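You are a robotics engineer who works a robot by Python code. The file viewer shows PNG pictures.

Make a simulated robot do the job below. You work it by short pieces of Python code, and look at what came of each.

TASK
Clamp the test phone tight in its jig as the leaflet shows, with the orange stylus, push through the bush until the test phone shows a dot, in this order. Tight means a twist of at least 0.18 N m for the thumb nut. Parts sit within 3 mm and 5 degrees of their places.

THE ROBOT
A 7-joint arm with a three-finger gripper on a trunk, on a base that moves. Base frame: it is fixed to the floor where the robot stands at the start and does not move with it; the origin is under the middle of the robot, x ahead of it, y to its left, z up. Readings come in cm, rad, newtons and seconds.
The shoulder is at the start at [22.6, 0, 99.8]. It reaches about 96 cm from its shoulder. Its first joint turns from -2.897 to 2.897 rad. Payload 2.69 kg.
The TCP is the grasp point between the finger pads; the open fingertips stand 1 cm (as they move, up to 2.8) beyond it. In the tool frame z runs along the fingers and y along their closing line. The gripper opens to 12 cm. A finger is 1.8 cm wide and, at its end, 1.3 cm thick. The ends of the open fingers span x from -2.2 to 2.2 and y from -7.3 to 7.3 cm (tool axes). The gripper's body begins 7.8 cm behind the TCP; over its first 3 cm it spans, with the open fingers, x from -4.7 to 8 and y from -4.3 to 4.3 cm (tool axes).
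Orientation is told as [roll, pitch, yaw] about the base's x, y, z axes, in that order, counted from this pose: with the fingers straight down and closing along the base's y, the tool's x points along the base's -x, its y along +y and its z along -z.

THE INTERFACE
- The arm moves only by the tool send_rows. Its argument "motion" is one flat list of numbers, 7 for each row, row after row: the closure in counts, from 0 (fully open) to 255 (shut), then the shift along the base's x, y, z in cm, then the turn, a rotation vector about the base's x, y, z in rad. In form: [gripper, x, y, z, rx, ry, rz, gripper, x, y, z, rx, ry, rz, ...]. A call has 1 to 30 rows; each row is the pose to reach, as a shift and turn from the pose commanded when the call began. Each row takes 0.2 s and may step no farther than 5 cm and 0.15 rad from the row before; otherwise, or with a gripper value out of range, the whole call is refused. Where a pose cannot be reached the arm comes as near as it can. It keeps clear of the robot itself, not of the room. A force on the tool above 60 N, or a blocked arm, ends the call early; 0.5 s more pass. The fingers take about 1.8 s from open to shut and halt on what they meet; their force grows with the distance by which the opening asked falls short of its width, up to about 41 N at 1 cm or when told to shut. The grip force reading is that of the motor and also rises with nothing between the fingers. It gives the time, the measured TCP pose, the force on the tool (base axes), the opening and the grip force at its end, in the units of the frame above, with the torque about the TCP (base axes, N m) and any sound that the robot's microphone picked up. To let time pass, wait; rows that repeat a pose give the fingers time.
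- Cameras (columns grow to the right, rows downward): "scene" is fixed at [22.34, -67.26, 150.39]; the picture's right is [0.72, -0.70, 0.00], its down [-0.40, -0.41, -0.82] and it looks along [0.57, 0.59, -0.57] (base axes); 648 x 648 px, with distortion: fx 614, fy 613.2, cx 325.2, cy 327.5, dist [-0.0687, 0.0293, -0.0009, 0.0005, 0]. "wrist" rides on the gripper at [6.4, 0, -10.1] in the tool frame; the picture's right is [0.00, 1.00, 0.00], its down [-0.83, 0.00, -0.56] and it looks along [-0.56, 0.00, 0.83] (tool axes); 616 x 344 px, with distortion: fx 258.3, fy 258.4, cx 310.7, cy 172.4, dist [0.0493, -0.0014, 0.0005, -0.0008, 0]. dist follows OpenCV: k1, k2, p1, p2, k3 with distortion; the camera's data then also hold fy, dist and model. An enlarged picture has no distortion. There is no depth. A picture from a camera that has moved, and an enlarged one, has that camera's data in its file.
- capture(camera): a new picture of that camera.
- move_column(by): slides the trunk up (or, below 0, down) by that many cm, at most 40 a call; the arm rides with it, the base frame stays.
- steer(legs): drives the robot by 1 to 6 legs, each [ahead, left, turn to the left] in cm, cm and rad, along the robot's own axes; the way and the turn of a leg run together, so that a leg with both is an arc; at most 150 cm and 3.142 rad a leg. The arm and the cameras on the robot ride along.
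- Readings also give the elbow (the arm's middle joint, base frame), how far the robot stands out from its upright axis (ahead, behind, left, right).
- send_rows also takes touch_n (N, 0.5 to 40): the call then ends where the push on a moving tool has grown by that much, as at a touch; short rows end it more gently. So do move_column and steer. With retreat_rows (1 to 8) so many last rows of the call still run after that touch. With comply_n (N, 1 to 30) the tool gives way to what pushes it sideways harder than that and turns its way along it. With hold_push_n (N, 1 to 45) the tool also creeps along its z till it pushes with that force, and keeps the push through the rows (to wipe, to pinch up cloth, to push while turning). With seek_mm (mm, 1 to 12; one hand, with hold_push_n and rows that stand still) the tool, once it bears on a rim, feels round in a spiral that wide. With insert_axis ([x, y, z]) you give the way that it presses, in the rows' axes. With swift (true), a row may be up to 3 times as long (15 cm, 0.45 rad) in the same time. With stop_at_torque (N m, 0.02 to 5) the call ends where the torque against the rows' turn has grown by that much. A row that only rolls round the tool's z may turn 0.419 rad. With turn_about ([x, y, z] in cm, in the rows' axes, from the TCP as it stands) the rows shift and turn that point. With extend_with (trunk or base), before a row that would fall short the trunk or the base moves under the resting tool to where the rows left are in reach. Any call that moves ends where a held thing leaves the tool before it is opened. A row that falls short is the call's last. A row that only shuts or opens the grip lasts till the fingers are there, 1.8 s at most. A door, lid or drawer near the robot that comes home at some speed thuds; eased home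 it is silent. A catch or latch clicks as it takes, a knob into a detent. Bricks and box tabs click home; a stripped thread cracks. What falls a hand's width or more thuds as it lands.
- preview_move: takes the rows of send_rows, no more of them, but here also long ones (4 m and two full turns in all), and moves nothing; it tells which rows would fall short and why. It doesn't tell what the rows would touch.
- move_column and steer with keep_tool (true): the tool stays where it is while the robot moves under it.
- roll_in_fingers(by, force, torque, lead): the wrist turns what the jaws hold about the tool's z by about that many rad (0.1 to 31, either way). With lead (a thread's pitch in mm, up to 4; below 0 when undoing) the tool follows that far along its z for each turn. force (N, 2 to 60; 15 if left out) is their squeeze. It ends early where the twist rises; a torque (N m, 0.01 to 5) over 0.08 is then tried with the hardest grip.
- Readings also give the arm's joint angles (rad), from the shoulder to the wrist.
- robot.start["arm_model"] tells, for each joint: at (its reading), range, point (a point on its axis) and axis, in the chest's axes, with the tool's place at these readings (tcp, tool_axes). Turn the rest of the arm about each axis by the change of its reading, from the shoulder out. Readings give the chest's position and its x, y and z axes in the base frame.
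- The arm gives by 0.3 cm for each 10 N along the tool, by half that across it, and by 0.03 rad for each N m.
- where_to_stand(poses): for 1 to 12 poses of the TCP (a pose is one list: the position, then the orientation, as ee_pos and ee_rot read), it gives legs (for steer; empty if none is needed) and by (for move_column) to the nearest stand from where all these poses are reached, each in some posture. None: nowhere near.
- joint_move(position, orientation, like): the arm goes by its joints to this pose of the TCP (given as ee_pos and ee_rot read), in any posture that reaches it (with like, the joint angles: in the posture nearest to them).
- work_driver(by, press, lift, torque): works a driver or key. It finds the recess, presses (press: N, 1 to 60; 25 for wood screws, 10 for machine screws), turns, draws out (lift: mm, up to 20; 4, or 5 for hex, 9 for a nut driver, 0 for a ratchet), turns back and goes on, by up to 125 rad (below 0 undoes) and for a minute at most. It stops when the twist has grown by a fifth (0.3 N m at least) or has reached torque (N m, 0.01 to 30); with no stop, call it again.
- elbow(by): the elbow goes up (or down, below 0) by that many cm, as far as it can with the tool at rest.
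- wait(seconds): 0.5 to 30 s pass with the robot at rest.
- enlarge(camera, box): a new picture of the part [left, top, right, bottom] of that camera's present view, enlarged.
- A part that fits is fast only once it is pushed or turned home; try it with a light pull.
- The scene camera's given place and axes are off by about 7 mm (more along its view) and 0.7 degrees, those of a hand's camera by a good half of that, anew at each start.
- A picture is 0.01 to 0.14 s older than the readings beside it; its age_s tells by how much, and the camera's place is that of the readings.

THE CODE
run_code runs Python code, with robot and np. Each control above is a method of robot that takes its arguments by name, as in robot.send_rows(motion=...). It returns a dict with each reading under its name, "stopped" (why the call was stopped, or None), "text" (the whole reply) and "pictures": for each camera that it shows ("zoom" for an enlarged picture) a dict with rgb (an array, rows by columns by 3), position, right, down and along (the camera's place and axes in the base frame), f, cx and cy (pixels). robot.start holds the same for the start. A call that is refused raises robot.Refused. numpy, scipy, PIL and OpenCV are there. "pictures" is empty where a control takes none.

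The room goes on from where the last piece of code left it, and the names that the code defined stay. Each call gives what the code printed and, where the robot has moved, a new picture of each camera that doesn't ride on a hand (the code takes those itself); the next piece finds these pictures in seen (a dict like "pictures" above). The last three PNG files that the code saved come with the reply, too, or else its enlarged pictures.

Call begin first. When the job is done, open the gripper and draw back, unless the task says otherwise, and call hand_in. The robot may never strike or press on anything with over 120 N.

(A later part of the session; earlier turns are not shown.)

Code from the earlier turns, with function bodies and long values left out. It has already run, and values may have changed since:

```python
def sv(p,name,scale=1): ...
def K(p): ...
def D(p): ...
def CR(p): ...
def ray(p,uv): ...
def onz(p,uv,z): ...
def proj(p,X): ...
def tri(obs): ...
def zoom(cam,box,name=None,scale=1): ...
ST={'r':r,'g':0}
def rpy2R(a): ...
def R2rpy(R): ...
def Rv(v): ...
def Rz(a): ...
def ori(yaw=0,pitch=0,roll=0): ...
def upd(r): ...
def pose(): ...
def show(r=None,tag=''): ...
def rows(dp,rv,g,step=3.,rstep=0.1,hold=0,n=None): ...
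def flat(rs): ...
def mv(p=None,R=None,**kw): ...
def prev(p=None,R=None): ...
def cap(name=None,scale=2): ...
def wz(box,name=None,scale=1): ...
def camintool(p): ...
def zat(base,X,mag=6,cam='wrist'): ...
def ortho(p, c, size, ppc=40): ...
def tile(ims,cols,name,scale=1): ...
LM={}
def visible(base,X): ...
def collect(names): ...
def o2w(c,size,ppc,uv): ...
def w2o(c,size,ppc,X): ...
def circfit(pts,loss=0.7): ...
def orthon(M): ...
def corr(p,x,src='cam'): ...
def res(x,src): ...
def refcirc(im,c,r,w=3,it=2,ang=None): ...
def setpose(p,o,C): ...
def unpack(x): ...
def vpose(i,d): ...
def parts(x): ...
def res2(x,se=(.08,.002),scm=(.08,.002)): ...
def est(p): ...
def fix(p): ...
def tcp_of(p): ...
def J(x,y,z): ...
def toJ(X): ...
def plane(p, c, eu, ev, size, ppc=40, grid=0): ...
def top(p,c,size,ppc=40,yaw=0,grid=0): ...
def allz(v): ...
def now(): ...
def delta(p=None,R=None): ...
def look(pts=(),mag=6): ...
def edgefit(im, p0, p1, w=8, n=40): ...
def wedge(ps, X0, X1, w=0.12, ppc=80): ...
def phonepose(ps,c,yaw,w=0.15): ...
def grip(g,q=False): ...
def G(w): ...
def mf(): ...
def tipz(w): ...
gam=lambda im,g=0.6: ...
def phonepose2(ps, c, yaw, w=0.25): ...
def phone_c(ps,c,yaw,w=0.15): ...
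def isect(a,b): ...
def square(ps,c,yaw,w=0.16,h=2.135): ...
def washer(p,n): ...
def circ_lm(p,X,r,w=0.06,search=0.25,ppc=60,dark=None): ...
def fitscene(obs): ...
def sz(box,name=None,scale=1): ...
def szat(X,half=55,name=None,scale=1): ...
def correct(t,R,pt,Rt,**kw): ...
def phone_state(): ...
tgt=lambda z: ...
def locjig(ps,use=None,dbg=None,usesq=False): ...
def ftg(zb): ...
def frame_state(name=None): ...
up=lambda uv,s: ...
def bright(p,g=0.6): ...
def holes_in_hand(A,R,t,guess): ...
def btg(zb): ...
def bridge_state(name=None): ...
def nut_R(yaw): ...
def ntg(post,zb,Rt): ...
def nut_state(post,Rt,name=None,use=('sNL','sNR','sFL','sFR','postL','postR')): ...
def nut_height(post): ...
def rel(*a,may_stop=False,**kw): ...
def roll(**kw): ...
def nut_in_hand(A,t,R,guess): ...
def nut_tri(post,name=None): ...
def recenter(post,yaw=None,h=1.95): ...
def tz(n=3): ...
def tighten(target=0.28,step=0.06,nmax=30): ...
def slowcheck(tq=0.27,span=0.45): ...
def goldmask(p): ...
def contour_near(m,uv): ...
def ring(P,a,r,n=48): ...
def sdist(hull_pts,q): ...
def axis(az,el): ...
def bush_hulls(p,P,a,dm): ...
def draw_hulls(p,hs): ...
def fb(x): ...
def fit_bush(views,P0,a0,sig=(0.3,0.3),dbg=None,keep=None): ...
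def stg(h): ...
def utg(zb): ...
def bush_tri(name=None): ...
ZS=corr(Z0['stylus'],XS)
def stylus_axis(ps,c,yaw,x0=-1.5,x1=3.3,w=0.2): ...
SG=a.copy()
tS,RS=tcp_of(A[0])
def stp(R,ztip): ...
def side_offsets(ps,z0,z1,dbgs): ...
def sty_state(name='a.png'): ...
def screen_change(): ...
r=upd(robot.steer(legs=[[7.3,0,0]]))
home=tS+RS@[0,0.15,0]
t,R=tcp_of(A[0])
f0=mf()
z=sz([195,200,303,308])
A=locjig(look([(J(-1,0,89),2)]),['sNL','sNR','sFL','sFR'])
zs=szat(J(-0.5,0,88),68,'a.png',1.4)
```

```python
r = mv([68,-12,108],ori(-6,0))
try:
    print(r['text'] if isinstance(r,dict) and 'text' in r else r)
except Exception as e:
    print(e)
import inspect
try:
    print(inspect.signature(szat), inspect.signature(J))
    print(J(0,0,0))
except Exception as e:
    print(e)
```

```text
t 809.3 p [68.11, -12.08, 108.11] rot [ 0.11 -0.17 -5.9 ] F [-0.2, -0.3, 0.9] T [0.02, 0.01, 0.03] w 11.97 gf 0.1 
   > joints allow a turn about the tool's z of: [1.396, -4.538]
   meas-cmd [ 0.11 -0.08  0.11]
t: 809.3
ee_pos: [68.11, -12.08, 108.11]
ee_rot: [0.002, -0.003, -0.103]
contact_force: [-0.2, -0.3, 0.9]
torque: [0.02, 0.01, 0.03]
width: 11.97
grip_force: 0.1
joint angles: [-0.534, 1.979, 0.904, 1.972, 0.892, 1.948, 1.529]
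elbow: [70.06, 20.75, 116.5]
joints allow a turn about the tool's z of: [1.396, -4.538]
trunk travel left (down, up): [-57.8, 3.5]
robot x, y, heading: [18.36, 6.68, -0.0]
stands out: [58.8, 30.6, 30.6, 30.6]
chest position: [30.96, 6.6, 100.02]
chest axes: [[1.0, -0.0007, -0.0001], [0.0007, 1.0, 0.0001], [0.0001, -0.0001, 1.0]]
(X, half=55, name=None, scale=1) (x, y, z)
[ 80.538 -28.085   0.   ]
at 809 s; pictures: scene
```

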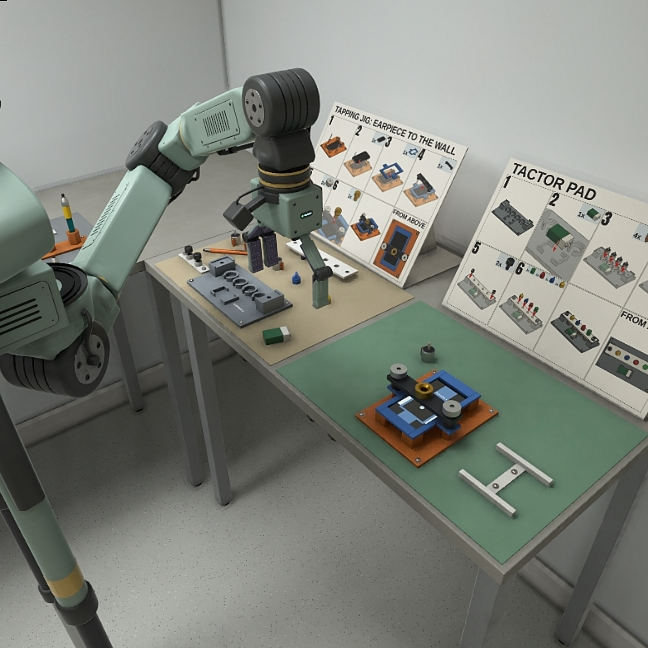

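```python
from PIL import Image
a = robot.enlarge(camera='scene', box=[350,335,510,495])['pictures']['zoom']['rgb']
Image.fromarray(np.asarray(a).astype('uint8')).save('final_jig.png')
b = robot.enlarge(camera='scene', box=[150,180,390,420])['pictures']['zoom']['rgb']
Image.fromarray(np.asarray(b).astype('uint8')).save('final_left.png')
s = robot.start['pictures']['scene']['rgb']
Image.fromarray(np.asarray(s).astype('uint8')).save('start_scene.png')
```

```text
at 809 s; pictures: final_jig.png, final_left.png, start_scene.png
```

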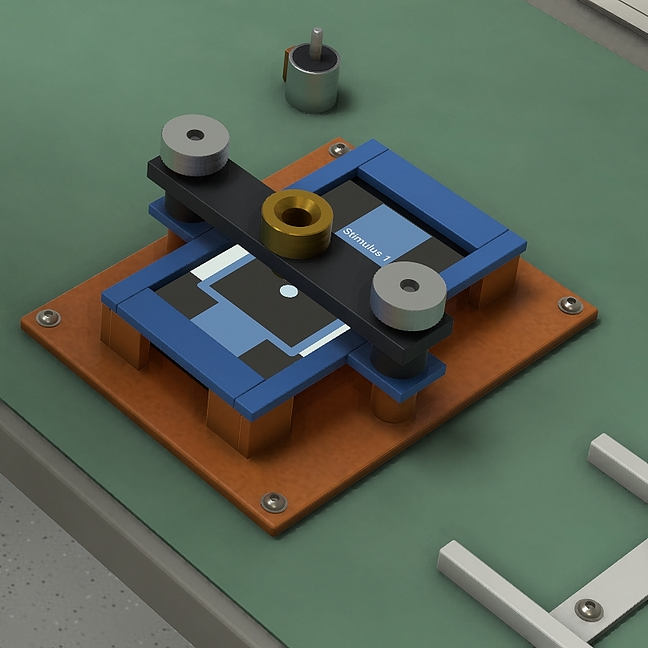

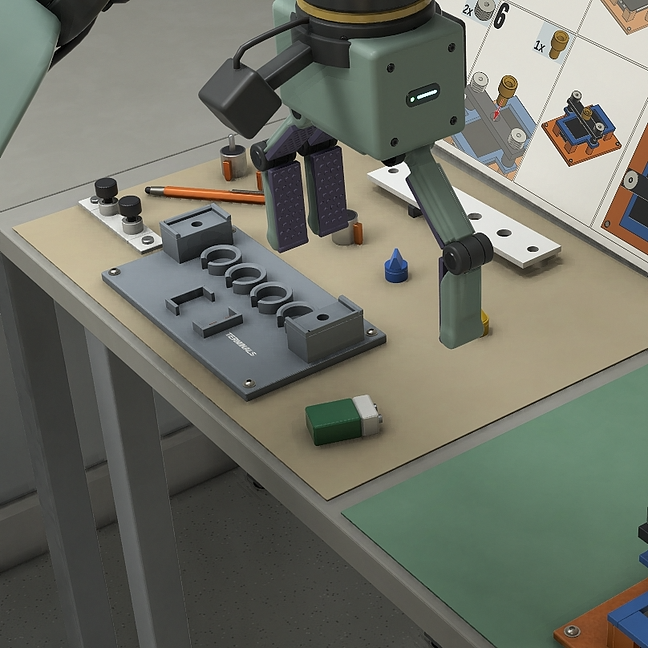

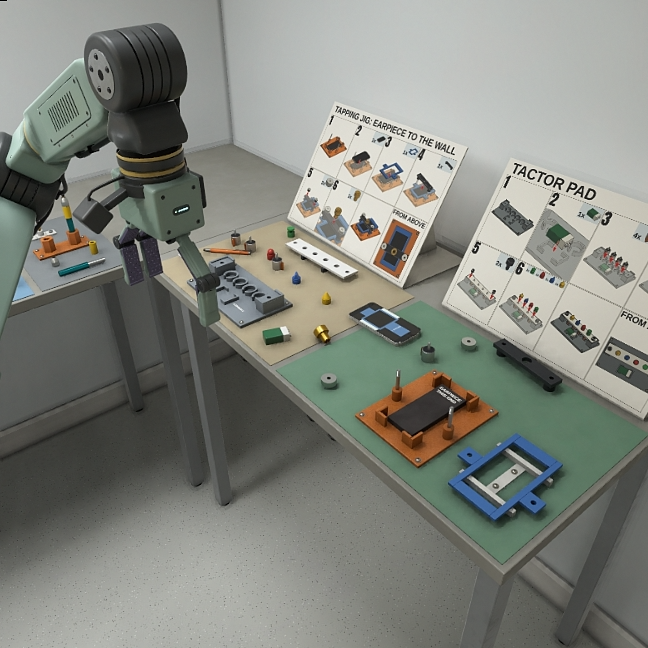

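Request:
hand_in()

```text
Handed in.
```

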